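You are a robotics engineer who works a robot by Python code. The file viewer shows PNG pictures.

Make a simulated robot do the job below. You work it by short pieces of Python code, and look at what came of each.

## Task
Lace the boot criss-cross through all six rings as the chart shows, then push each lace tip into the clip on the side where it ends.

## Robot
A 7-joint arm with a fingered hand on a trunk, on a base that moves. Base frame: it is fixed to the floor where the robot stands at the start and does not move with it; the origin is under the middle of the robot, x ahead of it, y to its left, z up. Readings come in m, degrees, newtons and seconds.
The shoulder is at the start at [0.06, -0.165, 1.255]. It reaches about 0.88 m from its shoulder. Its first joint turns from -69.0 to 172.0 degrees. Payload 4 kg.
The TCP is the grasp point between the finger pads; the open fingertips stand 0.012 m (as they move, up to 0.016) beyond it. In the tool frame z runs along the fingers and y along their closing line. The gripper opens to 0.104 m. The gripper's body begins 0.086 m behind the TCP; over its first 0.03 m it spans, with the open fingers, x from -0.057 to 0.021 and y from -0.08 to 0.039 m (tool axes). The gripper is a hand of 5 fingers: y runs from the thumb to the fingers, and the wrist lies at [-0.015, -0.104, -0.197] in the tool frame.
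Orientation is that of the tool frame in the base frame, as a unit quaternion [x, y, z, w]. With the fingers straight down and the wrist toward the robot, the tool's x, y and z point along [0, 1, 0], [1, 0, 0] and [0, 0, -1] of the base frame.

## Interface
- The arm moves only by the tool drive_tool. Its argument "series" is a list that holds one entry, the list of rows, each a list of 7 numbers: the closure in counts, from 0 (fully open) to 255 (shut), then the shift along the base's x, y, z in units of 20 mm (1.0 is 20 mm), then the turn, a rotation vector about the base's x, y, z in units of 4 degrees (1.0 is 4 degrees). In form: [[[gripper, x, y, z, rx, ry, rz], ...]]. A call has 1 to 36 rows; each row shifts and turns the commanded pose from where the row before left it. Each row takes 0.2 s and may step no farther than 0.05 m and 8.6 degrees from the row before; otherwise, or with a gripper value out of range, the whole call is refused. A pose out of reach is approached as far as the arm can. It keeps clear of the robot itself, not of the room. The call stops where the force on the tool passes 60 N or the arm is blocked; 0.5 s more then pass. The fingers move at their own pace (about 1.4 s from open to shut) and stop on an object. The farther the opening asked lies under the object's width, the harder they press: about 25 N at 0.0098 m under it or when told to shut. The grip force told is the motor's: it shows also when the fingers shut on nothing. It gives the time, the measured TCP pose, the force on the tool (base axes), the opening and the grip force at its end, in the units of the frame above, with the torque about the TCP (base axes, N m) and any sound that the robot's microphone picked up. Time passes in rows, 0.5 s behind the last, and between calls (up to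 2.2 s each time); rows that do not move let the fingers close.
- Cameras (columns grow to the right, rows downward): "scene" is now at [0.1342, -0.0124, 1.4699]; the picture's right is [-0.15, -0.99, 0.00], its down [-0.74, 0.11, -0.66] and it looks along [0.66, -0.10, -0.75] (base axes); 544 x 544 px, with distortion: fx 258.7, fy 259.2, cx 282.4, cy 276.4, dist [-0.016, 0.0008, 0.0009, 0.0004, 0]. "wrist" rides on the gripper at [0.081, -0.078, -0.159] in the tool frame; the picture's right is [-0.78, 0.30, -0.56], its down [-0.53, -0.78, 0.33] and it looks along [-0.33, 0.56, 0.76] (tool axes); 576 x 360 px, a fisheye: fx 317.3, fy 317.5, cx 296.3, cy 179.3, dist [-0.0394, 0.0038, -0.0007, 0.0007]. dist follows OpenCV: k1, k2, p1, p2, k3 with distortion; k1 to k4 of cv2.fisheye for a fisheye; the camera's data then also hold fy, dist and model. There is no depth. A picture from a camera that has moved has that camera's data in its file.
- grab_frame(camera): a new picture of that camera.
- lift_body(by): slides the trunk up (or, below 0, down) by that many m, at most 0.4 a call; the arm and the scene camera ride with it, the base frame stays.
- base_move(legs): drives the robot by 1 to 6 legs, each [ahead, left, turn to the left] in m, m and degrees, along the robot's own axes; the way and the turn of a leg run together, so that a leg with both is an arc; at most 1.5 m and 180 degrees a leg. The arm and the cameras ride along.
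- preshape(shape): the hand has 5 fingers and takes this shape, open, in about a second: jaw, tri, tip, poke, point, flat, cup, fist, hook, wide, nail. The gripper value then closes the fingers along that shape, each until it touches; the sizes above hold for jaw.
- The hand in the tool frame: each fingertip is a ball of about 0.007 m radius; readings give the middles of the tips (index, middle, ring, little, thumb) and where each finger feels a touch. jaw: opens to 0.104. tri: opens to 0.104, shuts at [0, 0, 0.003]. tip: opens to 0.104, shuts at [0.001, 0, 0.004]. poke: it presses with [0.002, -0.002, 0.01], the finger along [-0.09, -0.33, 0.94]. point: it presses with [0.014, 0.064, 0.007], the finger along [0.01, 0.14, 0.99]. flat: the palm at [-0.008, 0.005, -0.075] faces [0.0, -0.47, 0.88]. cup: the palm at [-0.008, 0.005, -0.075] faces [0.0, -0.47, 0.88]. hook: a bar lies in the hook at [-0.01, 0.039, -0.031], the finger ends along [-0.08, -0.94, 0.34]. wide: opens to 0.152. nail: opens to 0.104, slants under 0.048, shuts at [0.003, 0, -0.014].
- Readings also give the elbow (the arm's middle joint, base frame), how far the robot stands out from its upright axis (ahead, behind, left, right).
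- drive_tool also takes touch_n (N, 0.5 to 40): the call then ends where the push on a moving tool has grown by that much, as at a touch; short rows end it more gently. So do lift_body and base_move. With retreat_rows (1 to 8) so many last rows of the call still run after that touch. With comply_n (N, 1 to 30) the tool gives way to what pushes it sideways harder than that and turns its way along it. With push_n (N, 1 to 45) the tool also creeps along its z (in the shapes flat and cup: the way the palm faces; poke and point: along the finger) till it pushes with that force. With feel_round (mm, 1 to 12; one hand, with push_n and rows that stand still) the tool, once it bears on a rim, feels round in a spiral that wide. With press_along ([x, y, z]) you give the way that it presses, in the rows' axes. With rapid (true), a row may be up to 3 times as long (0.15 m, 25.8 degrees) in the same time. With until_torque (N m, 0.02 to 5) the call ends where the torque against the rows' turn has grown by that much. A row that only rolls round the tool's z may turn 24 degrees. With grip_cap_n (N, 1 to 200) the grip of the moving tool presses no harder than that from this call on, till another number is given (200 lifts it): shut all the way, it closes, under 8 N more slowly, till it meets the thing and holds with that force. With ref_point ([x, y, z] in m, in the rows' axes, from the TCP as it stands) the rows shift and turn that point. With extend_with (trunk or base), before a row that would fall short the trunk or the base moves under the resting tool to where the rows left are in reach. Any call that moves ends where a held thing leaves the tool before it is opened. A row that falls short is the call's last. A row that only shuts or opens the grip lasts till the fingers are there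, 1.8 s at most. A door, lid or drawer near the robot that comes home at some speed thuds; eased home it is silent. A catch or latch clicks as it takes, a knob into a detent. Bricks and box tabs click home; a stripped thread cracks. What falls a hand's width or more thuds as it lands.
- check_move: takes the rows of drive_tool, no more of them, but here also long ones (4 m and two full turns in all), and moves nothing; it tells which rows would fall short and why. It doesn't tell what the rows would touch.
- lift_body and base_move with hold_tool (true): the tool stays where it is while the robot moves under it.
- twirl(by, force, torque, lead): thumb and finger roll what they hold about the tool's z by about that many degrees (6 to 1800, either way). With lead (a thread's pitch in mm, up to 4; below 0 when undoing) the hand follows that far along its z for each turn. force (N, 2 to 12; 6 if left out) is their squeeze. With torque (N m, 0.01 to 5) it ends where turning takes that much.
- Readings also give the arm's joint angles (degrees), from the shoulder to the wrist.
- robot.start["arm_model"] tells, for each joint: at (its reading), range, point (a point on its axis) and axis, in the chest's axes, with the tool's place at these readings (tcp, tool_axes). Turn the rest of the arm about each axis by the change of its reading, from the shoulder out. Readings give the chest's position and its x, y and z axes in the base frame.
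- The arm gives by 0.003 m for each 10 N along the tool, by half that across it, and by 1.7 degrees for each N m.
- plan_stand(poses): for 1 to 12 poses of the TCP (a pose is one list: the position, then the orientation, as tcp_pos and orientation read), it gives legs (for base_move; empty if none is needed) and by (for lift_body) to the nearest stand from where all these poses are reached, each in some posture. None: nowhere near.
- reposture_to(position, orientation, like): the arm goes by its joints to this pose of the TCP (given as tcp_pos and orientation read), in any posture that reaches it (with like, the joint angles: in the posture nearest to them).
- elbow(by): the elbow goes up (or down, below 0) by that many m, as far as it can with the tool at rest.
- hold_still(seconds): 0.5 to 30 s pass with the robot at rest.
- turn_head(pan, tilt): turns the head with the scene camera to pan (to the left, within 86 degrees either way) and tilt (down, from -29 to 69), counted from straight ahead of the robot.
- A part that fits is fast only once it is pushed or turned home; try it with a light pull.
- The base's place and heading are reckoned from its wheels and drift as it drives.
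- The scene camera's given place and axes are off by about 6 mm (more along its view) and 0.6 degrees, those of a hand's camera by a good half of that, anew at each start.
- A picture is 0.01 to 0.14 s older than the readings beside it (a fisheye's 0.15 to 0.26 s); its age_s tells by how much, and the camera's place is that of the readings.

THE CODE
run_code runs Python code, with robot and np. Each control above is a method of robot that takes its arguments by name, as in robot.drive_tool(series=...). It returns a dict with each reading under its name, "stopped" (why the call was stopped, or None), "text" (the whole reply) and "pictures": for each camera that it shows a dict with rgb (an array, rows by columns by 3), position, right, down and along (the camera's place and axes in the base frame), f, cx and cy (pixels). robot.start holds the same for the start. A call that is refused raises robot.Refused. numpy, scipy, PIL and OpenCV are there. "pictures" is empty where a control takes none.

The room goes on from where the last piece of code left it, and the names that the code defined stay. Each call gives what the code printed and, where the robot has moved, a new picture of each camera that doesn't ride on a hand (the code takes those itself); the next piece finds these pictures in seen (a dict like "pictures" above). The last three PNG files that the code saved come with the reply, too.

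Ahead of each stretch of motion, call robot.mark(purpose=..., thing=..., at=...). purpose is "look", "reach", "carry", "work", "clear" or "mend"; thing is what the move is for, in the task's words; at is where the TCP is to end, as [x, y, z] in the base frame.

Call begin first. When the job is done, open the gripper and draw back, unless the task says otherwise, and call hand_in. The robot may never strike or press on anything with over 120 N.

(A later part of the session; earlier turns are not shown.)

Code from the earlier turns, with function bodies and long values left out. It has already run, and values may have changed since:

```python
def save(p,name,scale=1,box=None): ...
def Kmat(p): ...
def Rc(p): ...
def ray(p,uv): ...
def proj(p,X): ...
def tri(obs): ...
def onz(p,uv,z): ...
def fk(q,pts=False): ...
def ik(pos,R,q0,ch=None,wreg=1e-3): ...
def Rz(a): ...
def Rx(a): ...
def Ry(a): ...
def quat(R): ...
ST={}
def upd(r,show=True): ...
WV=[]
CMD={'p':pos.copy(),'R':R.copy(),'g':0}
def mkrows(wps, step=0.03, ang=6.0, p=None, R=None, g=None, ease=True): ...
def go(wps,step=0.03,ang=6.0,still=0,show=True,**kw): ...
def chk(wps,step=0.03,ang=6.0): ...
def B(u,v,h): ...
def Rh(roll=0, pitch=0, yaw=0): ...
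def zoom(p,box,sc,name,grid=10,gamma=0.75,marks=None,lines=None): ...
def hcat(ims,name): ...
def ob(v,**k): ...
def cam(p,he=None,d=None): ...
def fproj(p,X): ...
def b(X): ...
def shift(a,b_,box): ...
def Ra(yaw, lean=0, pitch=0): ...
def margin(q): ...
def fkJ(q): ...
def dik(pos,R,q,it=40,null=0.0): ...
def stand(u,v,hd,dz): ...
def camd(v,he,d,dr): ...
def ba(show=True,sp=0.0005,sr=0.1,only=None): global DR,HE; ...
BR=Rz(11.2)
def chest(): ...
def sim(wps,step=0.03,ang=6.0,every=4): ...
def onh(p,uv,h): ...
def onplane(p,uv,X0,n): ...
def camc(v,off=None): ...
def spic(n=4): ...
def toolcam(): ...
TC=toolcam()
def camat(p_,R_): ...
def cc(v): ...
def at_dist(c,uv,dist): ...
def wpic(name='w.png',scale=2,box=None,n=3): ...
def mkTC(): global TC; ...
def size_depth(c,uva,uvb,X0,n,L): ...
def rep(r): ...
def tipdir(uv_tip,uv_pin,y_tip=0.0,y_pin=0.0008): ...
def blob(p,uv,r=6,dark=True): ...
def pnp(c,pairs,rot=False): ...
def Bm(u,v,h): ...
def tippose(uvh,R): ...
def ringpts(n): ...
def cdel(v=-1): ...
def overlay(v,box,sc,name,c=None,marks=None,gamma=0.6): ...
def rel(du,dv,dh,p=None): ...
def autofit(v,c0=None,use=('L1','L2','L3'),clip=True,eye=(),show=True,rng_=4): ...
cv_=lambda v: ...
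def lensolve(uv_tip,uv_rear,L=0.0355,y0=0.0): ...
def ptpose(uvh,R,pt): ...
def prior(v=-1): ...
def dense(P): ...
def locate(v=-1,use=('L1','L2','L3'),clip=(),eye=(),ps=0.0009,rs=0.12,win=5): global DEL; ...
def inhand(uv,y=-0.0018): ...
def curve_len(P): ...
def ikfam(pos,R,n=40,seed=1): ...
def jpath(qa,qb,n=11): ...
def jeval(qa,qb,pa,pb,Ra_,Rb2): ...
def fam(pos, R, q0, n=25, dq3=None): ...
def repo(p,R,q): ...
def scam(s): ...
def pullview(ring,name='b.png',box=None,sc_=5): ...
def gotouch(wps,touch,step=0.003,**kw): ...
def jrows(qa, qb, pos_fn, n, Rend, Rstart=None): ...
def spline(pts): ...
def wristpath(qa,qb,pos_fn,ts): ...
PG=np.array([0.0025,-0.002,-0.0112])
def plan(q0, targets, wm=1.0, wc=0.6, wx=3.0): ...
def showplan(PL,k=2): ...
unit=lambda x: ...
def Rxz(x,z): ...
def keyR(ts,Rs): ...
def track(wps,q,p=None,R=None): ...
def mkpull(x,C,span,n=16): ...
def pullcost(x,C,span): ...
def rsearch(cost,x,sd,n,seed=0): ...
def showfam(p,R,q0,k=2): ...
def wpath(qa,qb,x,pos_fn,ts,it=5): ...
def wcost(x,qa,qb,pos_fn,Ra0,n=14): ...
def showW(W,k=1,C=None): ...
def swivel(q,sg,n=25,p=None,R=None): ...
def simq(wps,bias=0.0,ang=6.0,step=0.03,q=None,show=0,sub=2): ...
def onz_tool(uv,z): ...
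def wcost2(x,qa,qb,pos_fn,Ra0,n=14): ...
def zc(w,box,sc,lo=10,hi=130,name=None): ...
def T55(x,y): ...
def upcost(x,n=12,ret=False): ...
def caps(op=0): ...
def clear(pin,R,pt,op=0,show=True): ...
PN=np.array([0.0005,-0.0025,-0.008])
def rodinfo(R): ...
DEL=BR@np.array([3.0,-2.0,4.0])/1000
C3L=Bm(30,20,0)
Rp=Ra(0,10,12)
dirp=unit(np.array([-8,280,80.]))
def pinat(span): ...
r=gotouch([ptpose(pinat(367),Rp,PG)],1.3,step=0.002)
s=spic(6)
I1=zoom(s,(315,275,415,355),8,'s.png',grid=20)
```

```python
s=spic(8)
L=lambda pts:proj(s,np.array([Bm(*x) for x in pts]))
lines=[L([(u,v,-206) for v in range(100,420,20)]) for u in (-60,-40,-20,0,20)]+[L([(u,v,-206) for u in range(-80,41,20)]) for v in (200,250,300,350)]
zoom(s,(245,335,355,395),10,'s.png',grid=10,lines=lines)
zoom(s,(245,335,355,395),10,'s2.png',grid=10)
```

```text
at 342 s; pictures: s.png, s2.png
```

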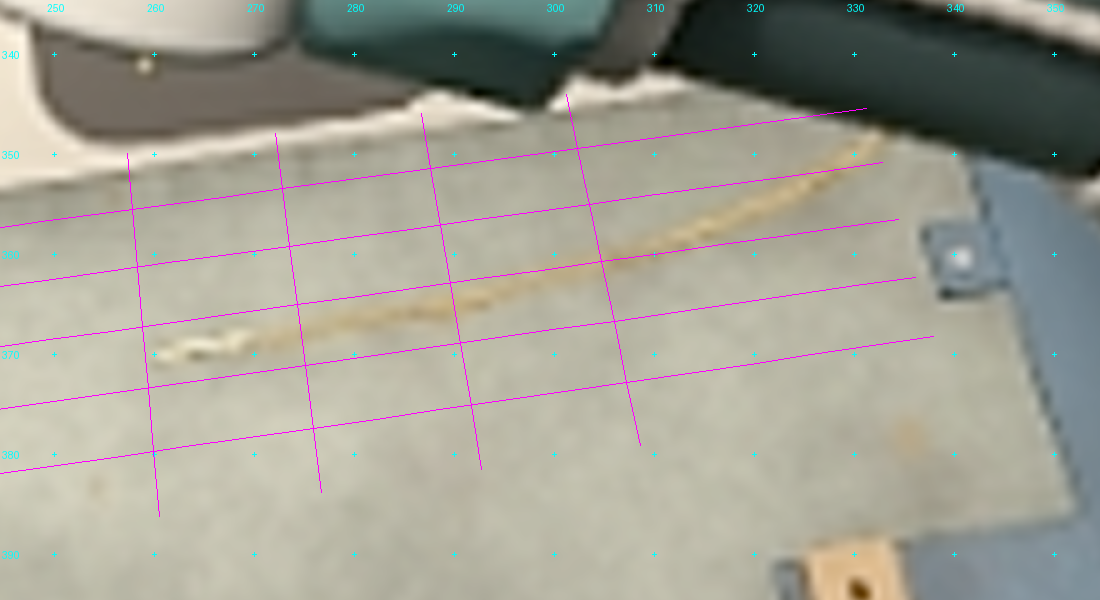

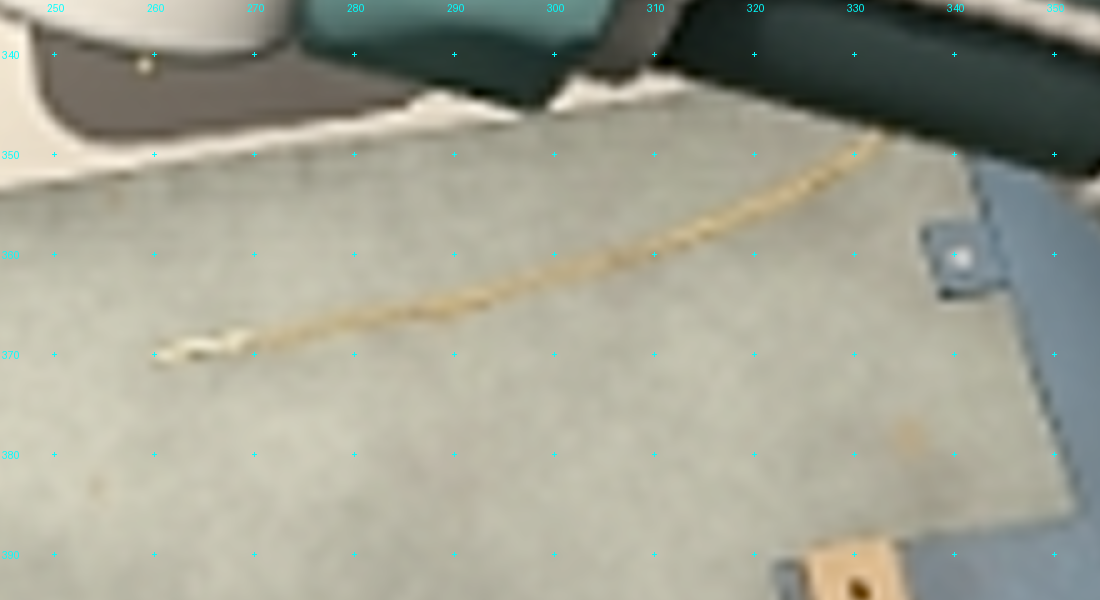

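```python
sc=scam(s)
for uv in [(260,370.3),(270,368.3),(280,366.3),(290,365),(300,362),(250,353.2),(280,347),(305,344)]:
    print(uv,np.round(b(onh(sc,uv,-204.5))),np.round(b(onh(s,uv,-204.5))))
c=cdel(124)
zoom(WV[124],(50,220,350,360),4,'z.png',grid=20)
for uv in [(153,340),(180,350),(205,358),(68,236),(200,312),(328,359)]:
    print(uv,np.round(b(onh(c,uv,-204.5))))
```

```text
(260, 370.3) [ -27.  354. -205.] [ -31.  347. -205.]
(270, 368.3) [ -25.  321. -205.] [ -29.  315. -205.]
(280, 366.3) [ -23.  288. -205.] [ -27.  282. -205.]
(290, 365) [ -24.  256. -205.] [ -28.  250. -205.]
(300, 362) [ -18.  221. -205.] [ -23.  216. -205.]
(250, 353.2) [  36.  382. -205.] [  31.  375. -205.]
(280, 347) [  43.  279. -205.] [  39.  273. -205.]
(305, 344) [  42.  193. -205.] [  37.  187. -205.]
(153, 340) [ -26.  347. -205.]
(180, 350) [ -23.  310. -205.]
(205, 358) [ -19.  276. -205.]
(68, 236) [  41.  518. -205.]
(200, 312) [  40.  303. -205.]
(328, 359) [  40.   94. -205.]
at 342 s; pictures: z.png
```

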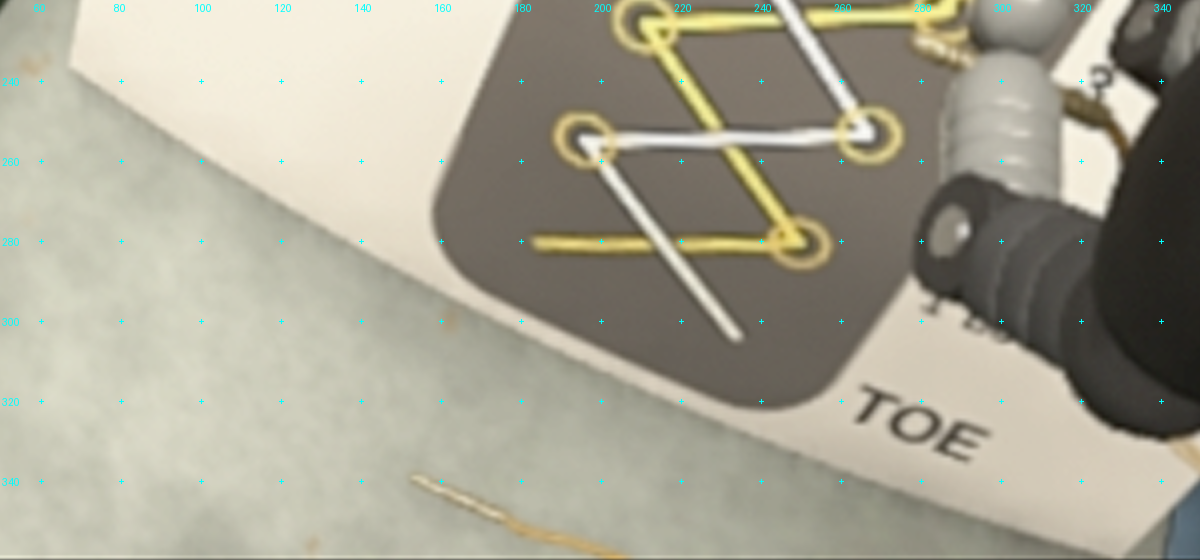

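```python
Rpk=Ra(0,0,8)
def tp(uvh,R,pt=PN): return Bm(*uvh)-R@np.array(pt)
wp=[(tp((10,330,-20),Ra(0,4,10)),Ra(0,4,10),None,0.035),(tp((0,280,-150),Rpk),Rpk,None,0.035),(tp((-2,266,-192),Rpk),Rpk,None,0.016)]
q,em,Q=simq(wp,show=2);print(em);chk(wp)
print(b(wp[-1][0]))
```

```text
1 e0.0000 [ 39  30 -67 114   4 -78  74] [ 17. 353.  29.] elb [-238.   18.  158.]
3 e0.0000 [ 35  31 -70 109   0 -73  75] [ 14. 330. -27.] elb [-255.    9.  149.]
5 e0.0000 [ 31  32 -72 101  -5 -65  78] [  9. 305. -93.] elb [-274.    4.  140.]
7 e0.0000 [ 28  32 -73  92  -9 -58  81] [   4.  279. -158.] elb [-288.    8.  129.]
9 e0.0000 [ 27  31 -74  87 -12 -53  83] [   2.  270. -186.] elb [-293.   12.  124.]
1.2516935607782064e-10
11 every row is in reach
fingertips at the last pose, as now bent (base frame): [[0.682, 0.212, 0.805], [0.67, 0.197, 0.843], [0.671, 0.18, 0.85], [0.671, 0.168, 0.856], [0.667, 0.207, 0.805]]
[   1.5891  265.5    -199.5742]
at 342 s; pictures: scene
```

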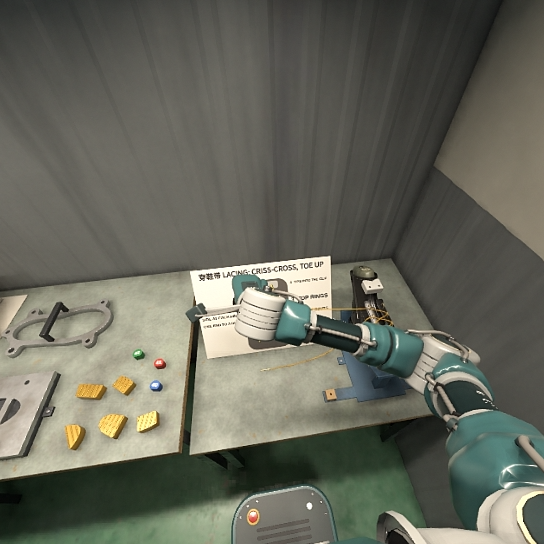

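```python
robot.mark(purpose='carry',thing='lay the laced left end on the table until the clip step',at=tp((-2,266,-204),Rpk).tolist())
r=go(wp);rep(r)
w=wpic('w.png',2,n=3)
```

```text
t 344.9 stop None p [0.6801, 0.2078, 0.7905] F [-0.5, -0.1, -0.1] w 0.0 g 2.7 q [26.2, 30.8, -73.5, 84.9, -12.6, -51.0, 83.2] elb [0.4384, -0.0952, 1.1109]
  err mm [ 1.  -0.   3.5] deg [-0.13  0.24  0.76]
    moment: [0.01, 0.03, 0.03]
    width: 0.0
    grasp_force: 2.7
    fingertips: [[0.0046, 0.0036, -0.0141], [-0.0083, -0.0039, -0.053], [-0.0248, -0.0061, -0.0599], [-0.0367, -0.0069, -0.0656], [0.0018, -0.011, -0.0149]]
    touch: [[0.0005, -0.0005, -0.0077], -, -, -, [-0.0008, -0.005, -0.0082]]
WV 128 given-cmd [-0.2 -0.1  2.9]
at 345 s; pictures: scene, w.png
```

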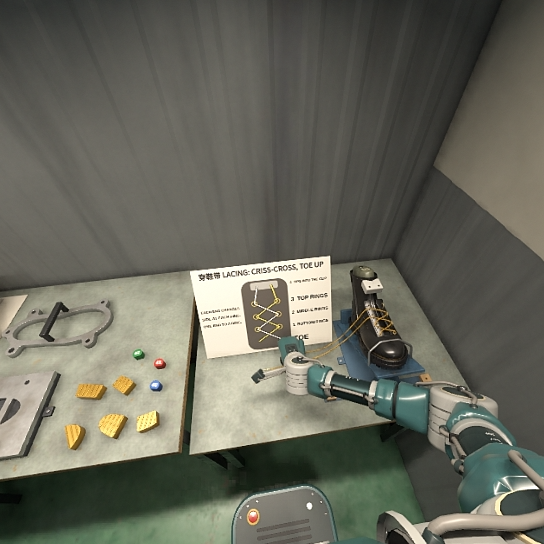

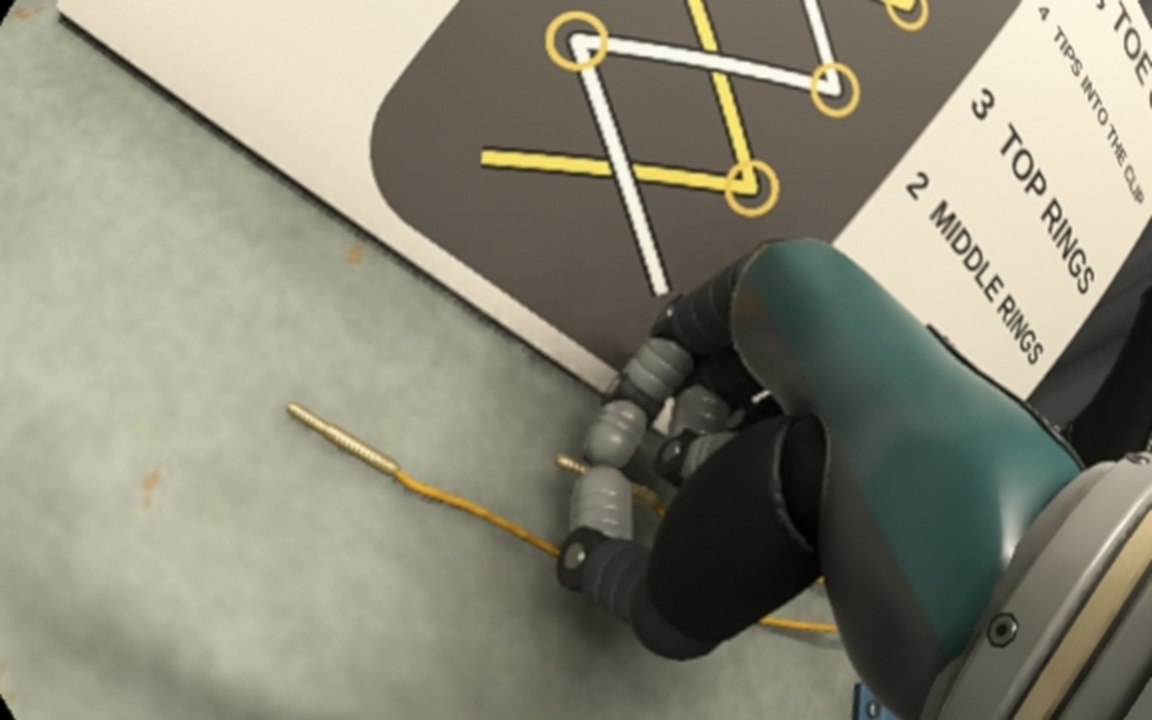

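```python
r=gotouch([(rel(0,-1,-19),None,None)],2.5,step=0.003);rep(r);print(r['stopped'],b(CMD['p']),b(ST['p']))
w=wpic('w.png',2,n=3)
s=spic(8);zoom(s,(335,275,425,365),10,'s.png',grid=20)
```

```text
t 347.2 stop stopped in row 7: the force on the tool changed by as much as was asked; the commanded pose now lies on the row's line, as far along as the tool got p [0.6795, 0.2077, 0.7747] F [-0.3, -0.3, 0.6] w 0.0 g 3.0 q [25.2, 29.4, -73.2, 81.4, -14.6, -48.7, 84.4] elb [0.4315, -0.0914, 1.1058]
    moment: [0.01, 0.01, 0.0]
    width: 0.0
    grasp_force: 3.0
    fingertips: [[0.0046, 0.0036, -0.0141], [-0.0083, -0.0039, -0.053], [-0.0248, -0.0061, -0.0599], [-0.0367, -0.0069, -0.0656], [0.0021, -0.01, -0.0146]]
    touch: [[0.0005, -0.0016, -0.0078], -, -, -, [-0.0002, -0.0047, -0.0079]]
stopped in row 7: the force on the tool changed by as much as was asked; the commanded pose now lies on the row's line, as far along as the tool got [   1.5891  264.6714 -215.3171] [   1.908   265.2928 -211.9222]
WV 129 given-cmd [-1.1  0.4  2.2]
at 347 s; pictures: scene, w.png, s.png
```

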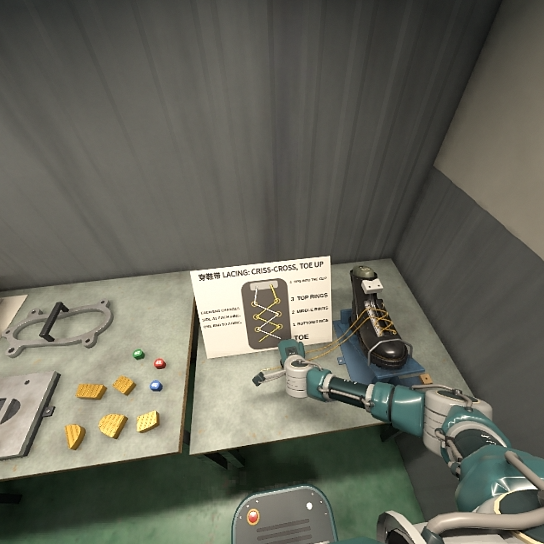

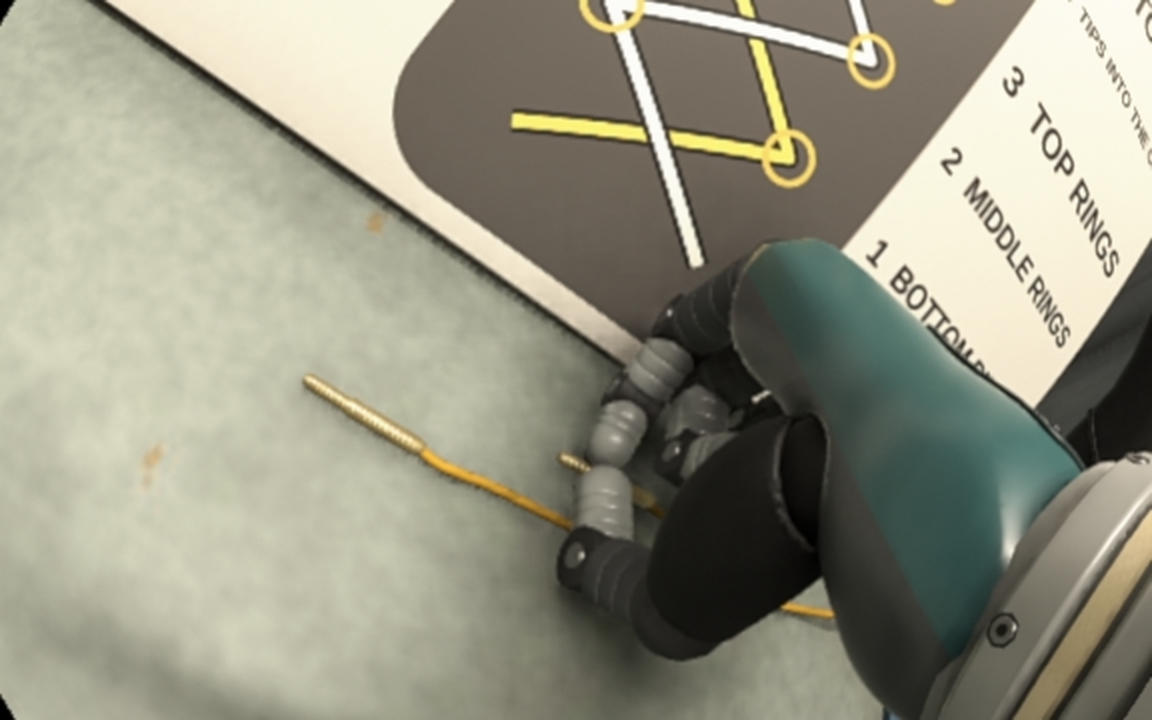

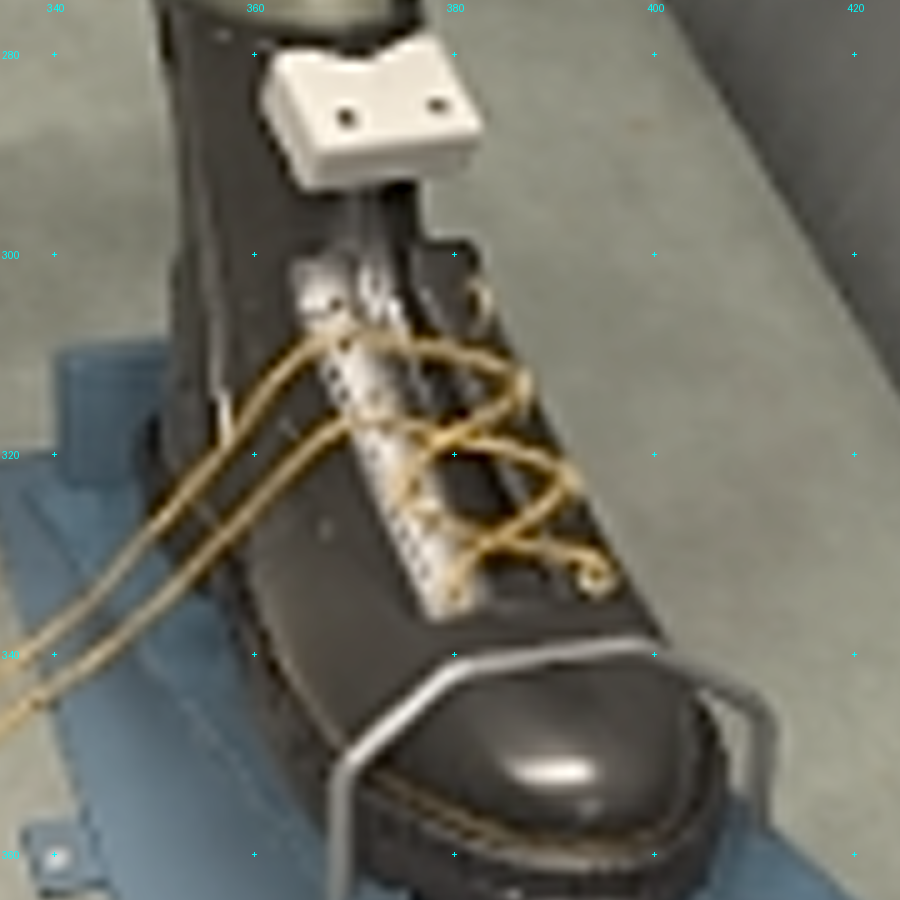

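```python
tips=np.array(ST['r']['fingertips'])
hb=[b(CMD['p']+CMD['R']@tips[i])[2]-7 for i in (0,4)];print(hb)
HT=min(hb)
zoom(WV[129],(140,170,250,250),10,'z.png',grid=10)
c=cc(129)
for uv in [(153,189),(211,224.5)]:
    print(np.round(b(onh(c,uv,HT+1.8)),1))
```

```text
[np.float64(-207.85326600767817), np.float64(-209.25088614636422)]
[ -24.2  350.3 -207.5]
[ -23.4  316.2 -207.5]
at 347 s; pictures: z.png
```

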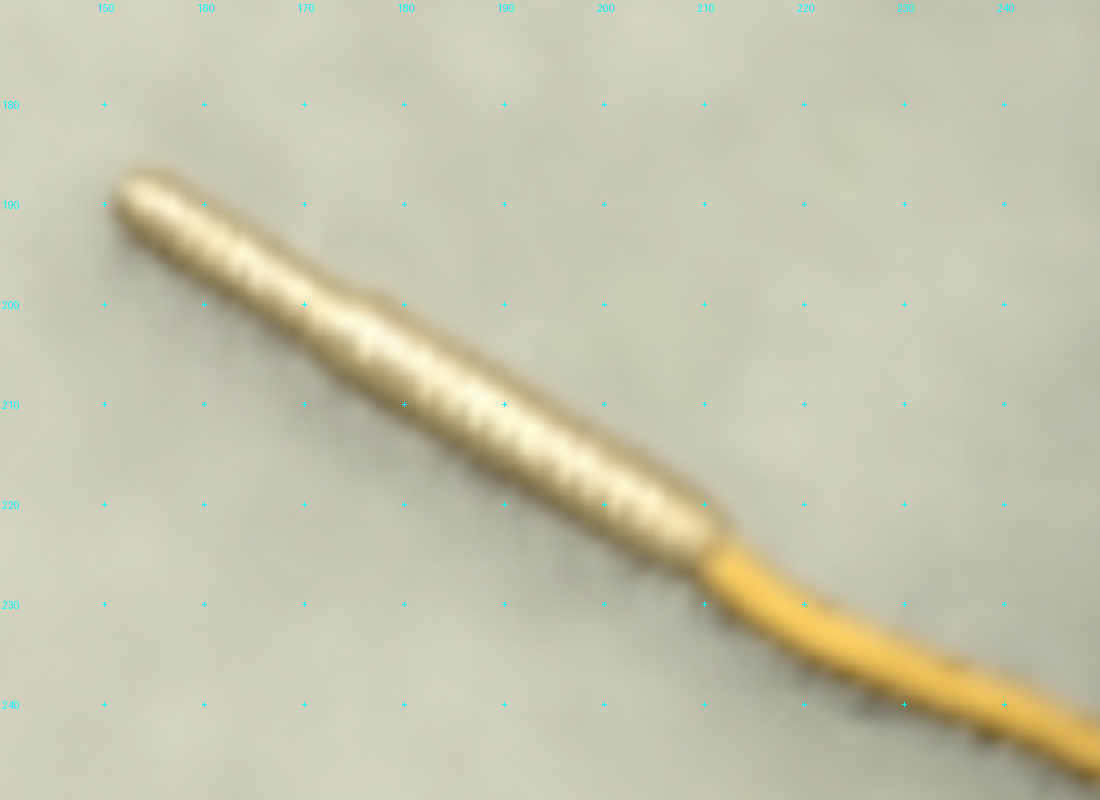

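```python
robot.mark(purpose='clear',thing='left lace end on the table',at=rel(0,0,10).tolist())
r=go([(rel(0,0,0.6),None,228)],still=3);rep(r)
pA=b(onh(c,(151.5,188),HT+1.8));rA=b(onh(c,(212,225),HT+1.8));print(pA,rA)
yawA=np.degrees(np.arctan2(-(pA-rA)[0],(pA-rA)[1]));RA=Ra(yawA,0,2);print(yawA)
TPK=np.array([0.0333,-0.0012,-0.009])
gA=Bm(*pA)-RA@TPK;print(b(gA))
robot.mark(purpose='reach',thing='tip of the other lace end',at=gA.tolist())
r=go([(rel(0,2,9),None,None,0.009),(rel(6,-14,15,gA),RA,226,0.016),(rel(0,0,6,gA),RA,226,0.010)],still=2);rep(r)
w=wpic('w.png',2,n=3)
zoom(w,(220,180,350,280),8,'z.png')
```

```text
t 348.5 stop None p [0.6797, 0.2076, 0.7751] F [1.0, 0.0, 1.4] w 0.0119 g 0.1 q [25.2, 29.4, -73.2, 81.4, -14.5, -48.7, 84.3] elb [0.4315, -0.0914, 1.1058]
  err mm [0.4 0.6 3.2] deg [-0.13  0.24  0.76]
    mean force: [0.26, 0.19, 1.55]
    moment: [-0.05, 0.06, 0.02]
    width: 0.0119
    grasp_force: 0.1
    fingertips: [[0.0027, 0.013, -0.0135], [-0.0079, -0.0035, -0.0485], [-0.0255, -0.0065, -0.0547], [-0.0359, -0.0083, -0.0623], [0.0035, -0.0139, -0.0155]]
    touch: [-, -, -, -, [0.003, -0.0149, -0.0071]]
[ -24.1799  351.1808 -207.4509] [ -23.3769  315.6238 -207.4509]
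1.293777855192132
[ -21.9155  317.9164 -216.3773]
t 350.5 stop None p [0.6463, 0.2538, 0.7779] F [0.2, 0.2, -0.5] w 0.0119 g 0.0 q [26.1, 24.4, -74.1, 82.8, -7.4, -55.3, 78.1] elb [0.4353, -0.061, 1.0962]
  err mm [ 0.4 -0.9  1.7] deg [-0.08 -0.21  0.58]
    mean force: [0.32, 0.27, -0.13]
    moment: [0.0, 0.01, 0.01]
    width: 0.0119
    grasp_force: 0.0
    fingertips: [[0.0027, 0.013, -0.0135], [-0.0079, -0.0035, -0.0485], [-0.0255, -0.0065, -0.0547], [-0.0359, -0.0083, -0.0623], [0.0035, -0.0139, -0.0155]]
WV 130 given-cmd [ 0.3 -0.5  2.1]
at 350 s; pictures: scene, w.png, z.png
```

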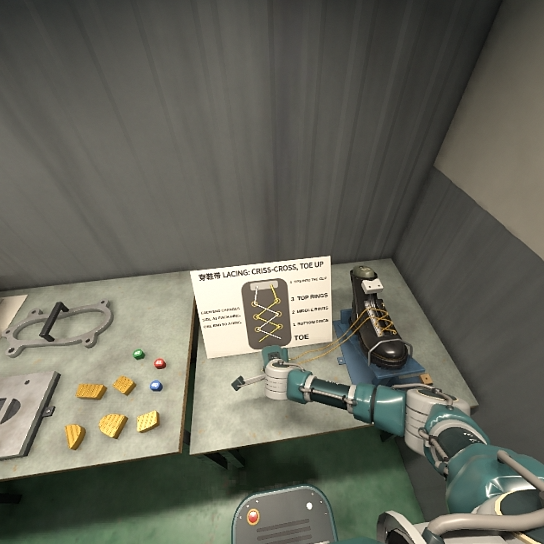

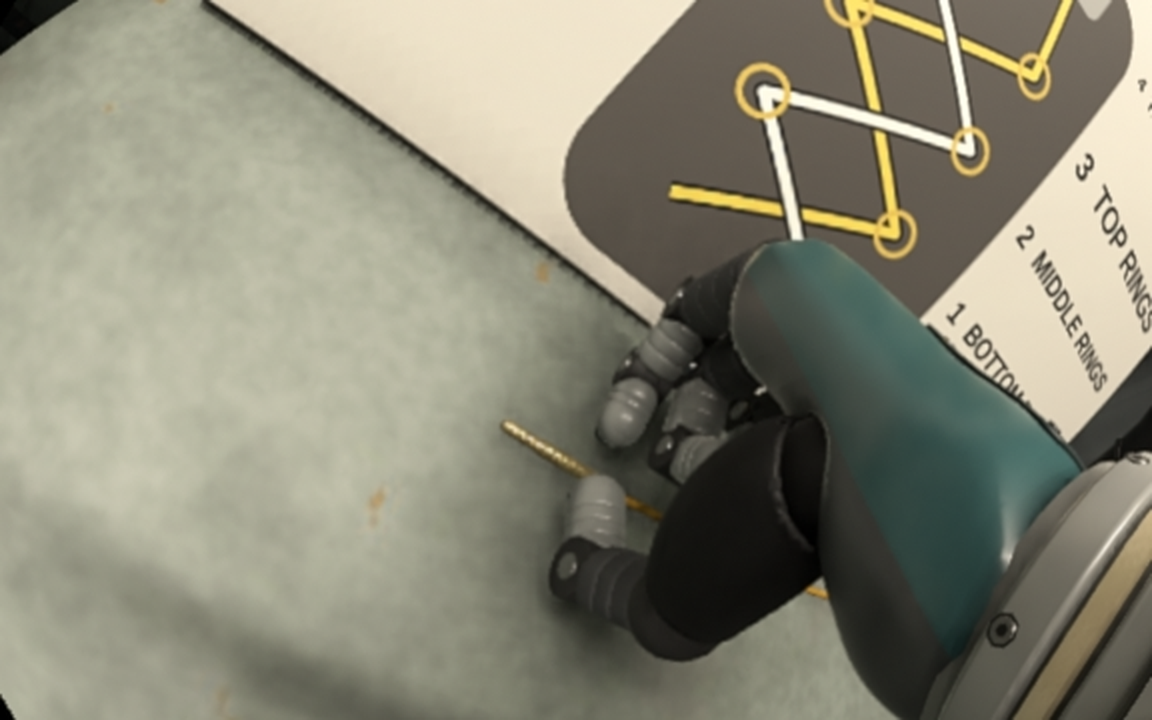

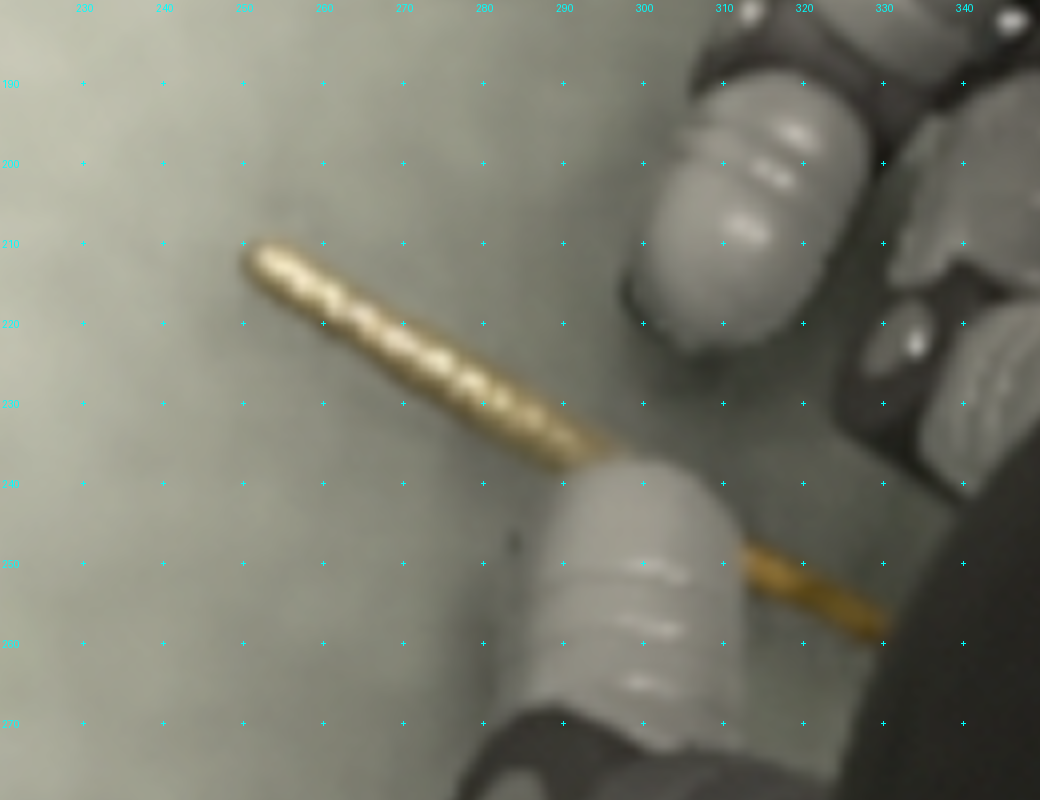

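```python
for z in (-0.003,-0.0043,-0.006):
    onz_tool((250.8,211.3),z);onz_tool((292,236.5),z)
print(fproj(TC,np.array([[0.0333,-0.0012,-0.009],[0.0333,-0.002,-0.009]])))
```

```text
tool [32.6 -0.9 -3. ]
tool [ 2.5 -1.2 -3. ]
tool [33.  -1.6 -4.3]
tool [ 3.2 -1.8 -4.3]
tool [33.6 -2.4 -6. ]
tool [ 4.1 -2.7 -6. ]
[[254.396  208.4011]
 [253.8834 209.6027]]
at 350 s; pictures: none, as the robot has not moved
```

```python
r=gotouch([(rel(0,-0.3,-8),None,None)],2.5,step=0.002);rep(r);print(r['stopped'],b(CMD['p']),b(ST['p']))
w=wpic('w.png',2,n=3)
zoom(w,(220,180,350,280),8,'z.png')
```

```text
t 352.1 stop stopped in row 5: the force on the tool changed by as much as was asked; the commanded pose now lies on the row's line, as far along as the tool got p [0.6457, 0.2537, 0.7733] F [-0.4, 0.1, -0.6] w 0.0119 g 0.1 q [25.8, 24.0, -74.0, 81.8, -7.9, -54.6, 78.4] elb [0.4356, -0.0605, 1.0959]
    moment: [0.0, -0.02, 0.05]
    width: 0.0119
    grasp_force: 0.1
    fingertips: [[0.0027, 0.013, -0.0135], [-0.0079, -0.0035, -0.0485], [-0.0255, -0.0065, -0.0547], [-0.0359, -0.0083, -0.0623], [0.0022, -0.0137, -0.0142]]
stopped in row 5: the force on the tool changed by as much as was asked; the commanded pose now lies on the row's line, as far along as the tool got [ -21.9155  317.7484 -214.8573] [ -22.3135  316.9818 -213.3222]
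WV 131 given-cmd [-0.4 -1.2  1.3]
at 352 s; pictures: scene, w.png, z.png
```

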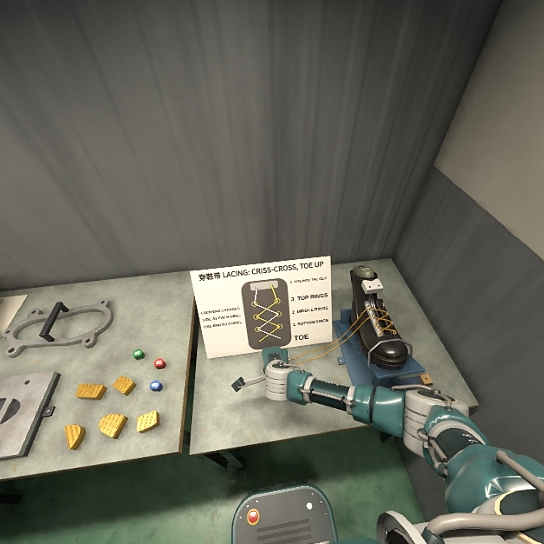

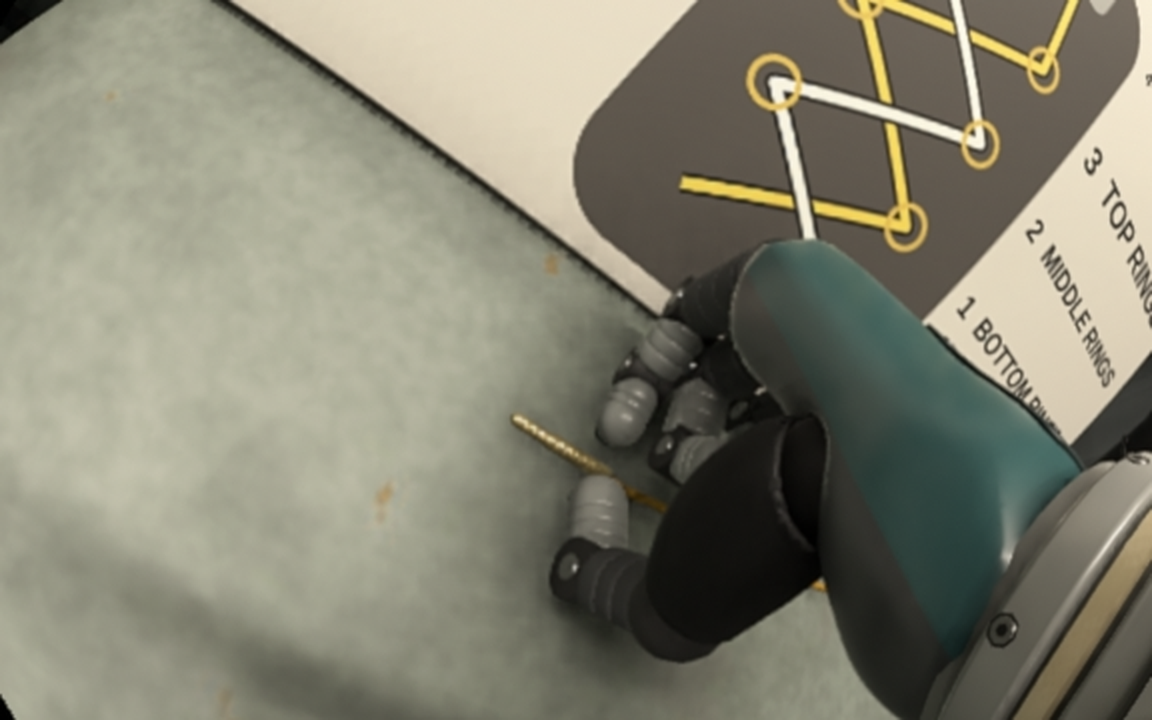

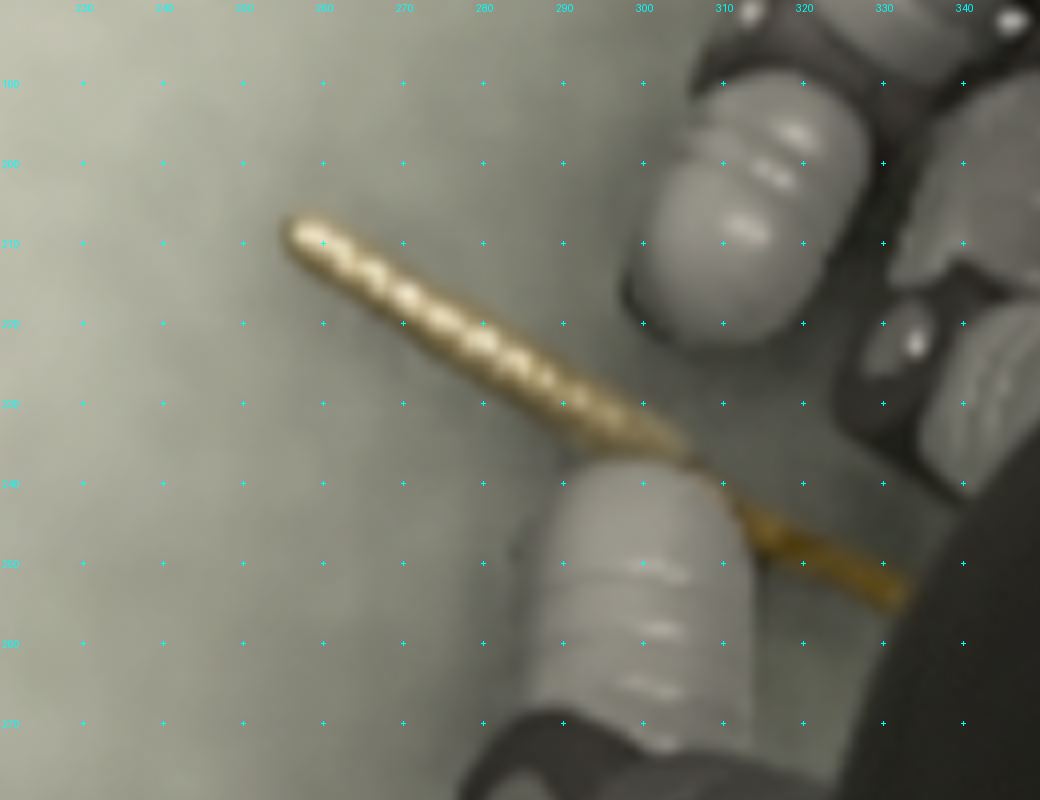

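```python
r=go([(rel(0,-0.5,-0.6),None,None),(None,None,255)],still=3,grip_cap_n=3);rep(r)
w=wpic('w.png',2,n=3)
zoom(w,(220,180,350,280),8,'z.png')
```

```text
t 353.7 stop None p [0.6466, 0.2532, 0.7732] F [1.0, 0.3, 2.8] w 0.0 g 2.7 q [25.7, 24.0, -74.0, 81.7, -8.0, -54.5, 78.4] elb [0.4356, -0.0605, 1.0959]
  err mm [ 0.6 -0.8  2. ] deg [-0.08 -0.21  0.58]
    mean force: [0.53, -0.08, 1.98]
    moment: [0.01, -0.01, -0.03]
    width: 0.0
    grasp_force: 2.7
    fingertips: [[0.0031, 0.0049, -0.0137], [-0.0079, -0.0042, -0.0529], [-0.0255, -0.0072, -0.0599], [-0.0373, -0.007, -0.0664], [0.0017, -0.0102, -0.015]]
    touch: [[0.0028, 0.0022, -0.0082], -, -, -, [0.0009, -0.0044, -0.0092]]
WV 132 given-cmd [-0.1 -0.   1.9]
at 354 s; pictures: scene, w.png, z.png
```

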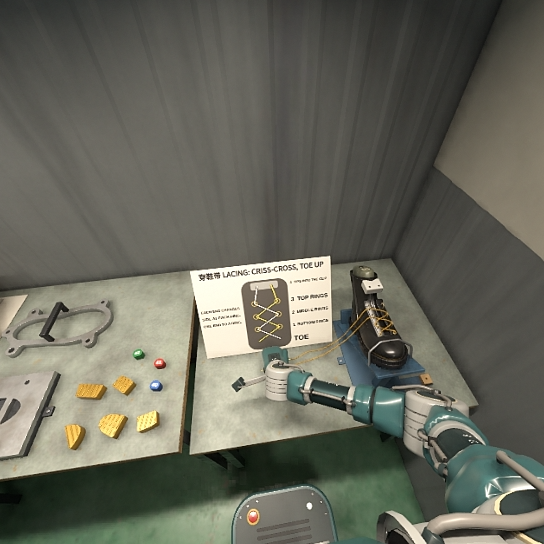

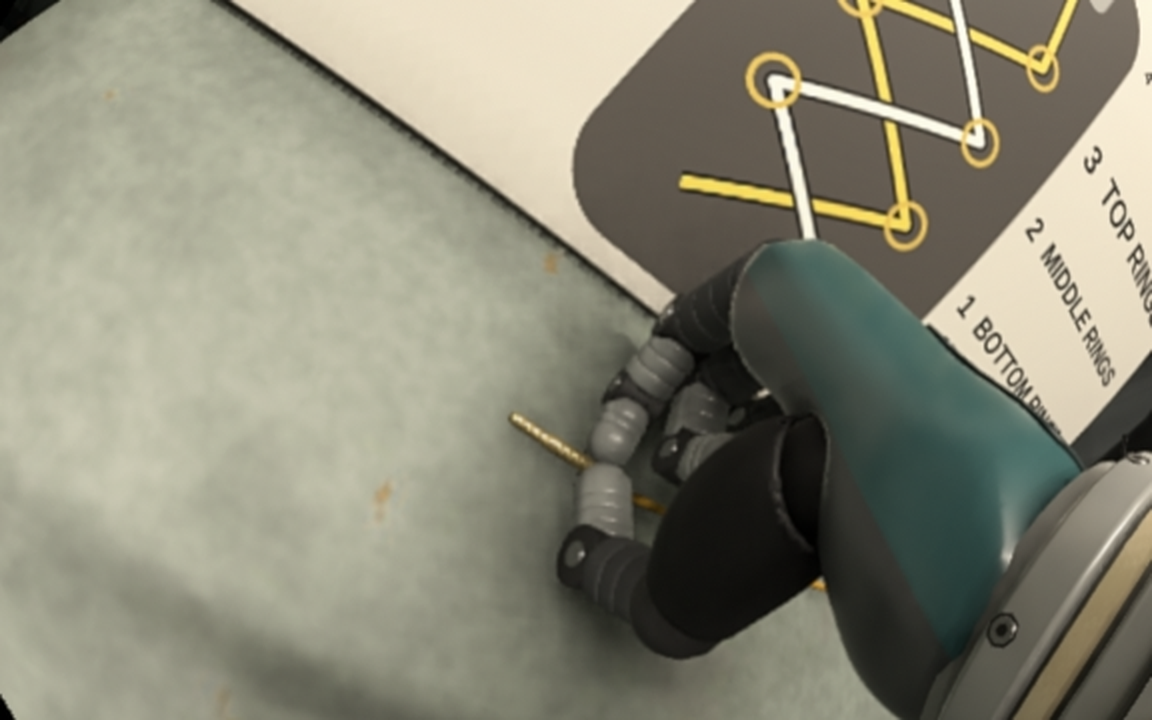

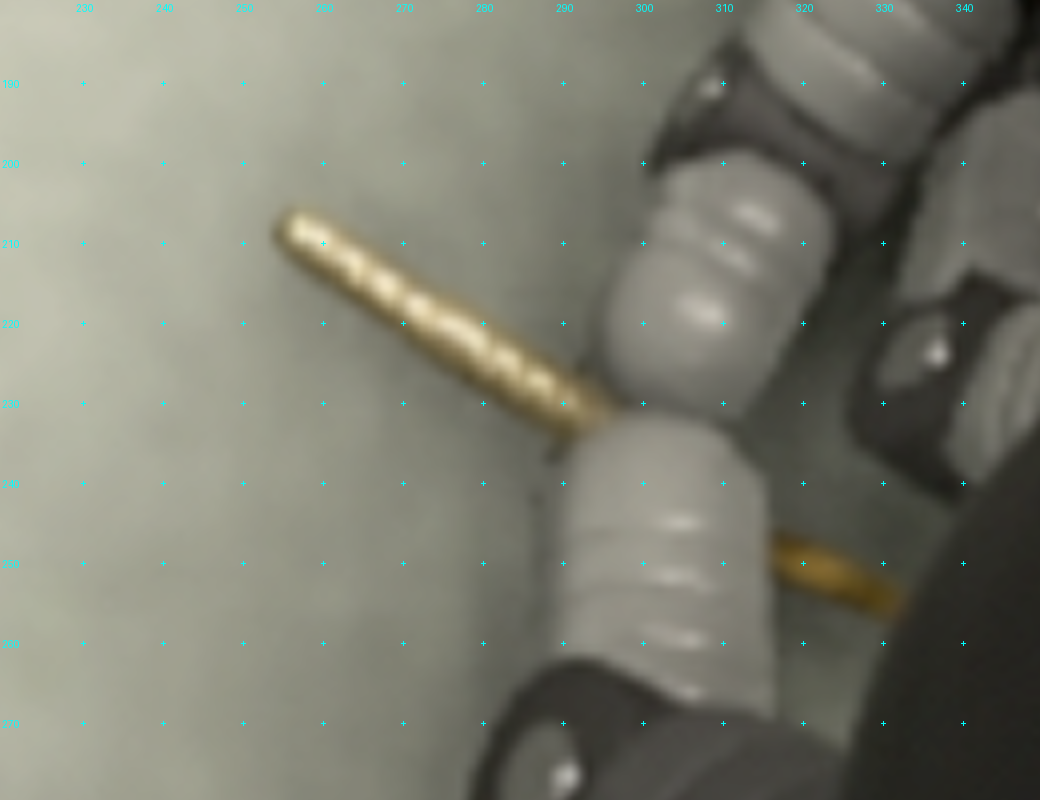

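```python
Tp=np.array([0.0335,-0.0035,-0.008])
def thr(R,adv,aim=(30,-20,-1)):
    d=BR.T@R@(Tp-PN);Lr=np.linalg.norm(d)*1000;d=unit(d);pt=np.array(aim)+d*adv;return pt-d*Lr,pt
for yaw in (185,195):
  for lean in (-12,-18):
    for pitch in (10,15,20):
        R=Ra(yaw,lean,pitch);print(yaw,lean,pitch,rodinfo(R))
        for adv in (-4,10,20):
            print('     ',adv,end=' ');clear(thr(R,adv)[0],R,PN,0)
```

```text
185 -12 10 (np.float64(171.2), np.float64(10.6))
      -4 [24.5 16.   5.8] {'clip': (0.2, 'thumb1'), 'L3': (1.0, 'thumb0')}
      10 [26.6  2.4  3.2] {'clip': (-2.2, 'thumb1')}
      20 [28.1 -7.4  1.4] {'clip': (-3.9, 'thumb1'), 'stay': (3.6, 'index0'), 'R2': (-4.9, 'index1'), 'R3': (-0.3, 'index0')}
185 -12 15 (np.float64(170.3), np.float64(9.8))
      -4 [23.9 16.   5.3] {'clip': (3.6, 'thumb0'), 'L2': (3.3, 'index0'), 'L3': (1.0, 'thumb0')}
      10 [26.2  2.4  2.9] {'clip': (1.3, 'thumb0'), 'stay': (3.5, 'index0')}
      20 [27.8 -7.4  1.2] {'clip': (-0.4, 'thumb0'), 'stay': (1.8, 'index0'), 'R2': (-5.3, 'index1'), 'R3': (-0.2, 'index0')}
185 -12 20 (np.float64(169.5), np.float64(9.0))
      -4 [23.4 16.   4.8] {'stay': (3.2, 'index0'), 'L2': (2.9, 'index0'), 'L3': (0.9, 'thumb0')}
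      10 [25.9  2.4  2.6] {'clip': (3.6, 'thumb0'), 'stay': (1.1, 'index0'), 'R2': (3.6, 'index1')}
      20 [27.7 -7.4  1. ] {'clip': (1.8, 'thumb0'), 'stay': (-0.5, 'index0'), 'R1': (-0.1, 'index1'), 'R2': (-6.4, 'index1'), 'R3': (-0.1, 'index0')}
185 -18 10 (np.float64(170.1), np.float64(16.5))
      -4 [23.9 15.   9.5] {'clip': (0.4, 'thumb1')}
      10 [26.2  1.7  5.5] {'clip': (-1.9, 'thumb1'), 'R2': (3.7, 'index1')}
      20 [27.9 -7.7  2.7] {'clip': (-4.1, 'thumb1'), 'R2': (-5.7, 'index1'), 'R3': (-0.9, 'index0')}
185 -18 15 (np.float64(168.7), np.float64(15.6))
      -4 [23. 15.  9.] {}
      10 [25.6  1.7  5.2] {'clip': (1.5, 'thumb1'), 'R2': (2.8, 'index1')}
      20 [27.5 -7.7  2.5] {'clip': (-0.4, 'thumb1'), 'stay': (2.4, 'index0'), 'R2': (-6.9, 'index1'), 'R3': (-0.8, 'index0')}
185 -18 20 (np.float64(167.4), np.float64(14.6))
      -4 [22.2 15.   8.3] {}
      10 [25.1  1.7  4.8] {'stay': (2.6, 'index0'), 'R1': (3.0, 'index1'), 'R2': (1.8, 'index1')}
      20 [27.2 -7.7  2.3] {'clip': (1.9, 'thumb0'), 'stay': (0.1, 'index0'), 'R1': (0.8, 'index1'), 'R2': (-8.0, 'index1'), 'R3': (-0.6, 'index0')}
195 -12 10 (np.float64(161.5), np.float64(9.0))
      -4 [18.4 14.7  4.8] {'L3': (0.7, 'thumb0')}
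      10 [22.8  1.6  2.6] {'clip': (1.1, 'thumb1'), 'R2': (-0.1, 'index1')}
      20 [25.9 -7.8  1. ] {'clip': (-2.1, 'thumb1'), 'stay': (3.4, 'index0'), 'R2': (-7.8, 'index0'), 'R3': (-1.0, 'index0')}
195 -12 15 (np.float64(160.8), np.float64(7.3))
      -4 [17.9 14.7  3.7] {'L3': (0.7, 'thumb0')}
      10 [22.5  1.6  1.9] {'stay': (3.0, 'index0'), 'R2': (-0.8, 'index1')}
      20 [25.8 -7.8  0.7] {'clip': (1.7, 'thumb1'), 'stay': (1.7, 'index0'), 'R2': (-7.1, 'index0'), 'R3': (-0.9, 'index0')}
195 -12 20 (np.float64(160.2), np.float64(5.7))
      -4 [17.5 14.7  2.7] {'stay': (2.8, 'index0'), 'L1': (3.3, 'middle0'), 'L3': (0.7, 'thumb0')}
      10 [22.3  1.6  1.3] {'stay': (0.3, 'index0'), 'R1': (-0.1, 'index1'), 'R2': (-1.4, 'index1')}
      20 [25.6 -7.8  0.3] {'stay': (-0.7, 'index0'), 'R1': (2.9, 'index1'), 'R2': (-7.3, 'index0'), 'R3': (-0.6, 'index0')}
195 -18 10 (np.float64(160.4), np.float64(14.9))
      -4 [18.  13.7  8.5] {}
      10 [22.5  1.   4.9] {'clip': (0.6, 'thumb1'), 'R2': (-0.8, 'index1')}
      20 [25.8 -8.2  2.3] {'clip': (-3.0, 'thumb1'), 'R2': (-7.1, 'index0'), 'R3': (-1.5, 'index0')}
195 -18 15 (np.float64(159.2), np.float64(13.1))
      -4 [17.2 13.7  7.4] {}
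      10 [22.   1.   4.2] {'R2': (-2.1, 'index1')}
      20 [25.5 -8.2  2. ] {'clip': (0.9, 'thumb1'), 'stay': (2.3, 'index0'), 'R2': (-7.3, 'index0'), 'R3': (-1.3, 'index0')}
195 -18 20 (np.float64(158.2), np.float64(11.3))
      -4 [16.5 13.7  6.3] {}
      10 [21.6  1.   3.5] {'stay': (2.0, 'index0'), 'R1': (1.2, 'index1'), 'R2': (-2.6, 'index1')}
      20 [25.3 -8.2  1.6] {'clip': (3.8, 'thumb0'), 'stay': (0.0, 'index0'), 'R2': (-7.8, 'index0'), 'R3': (-1.1, 'index0')}
at 354 s; pictures: none, as the robot has not moved
```

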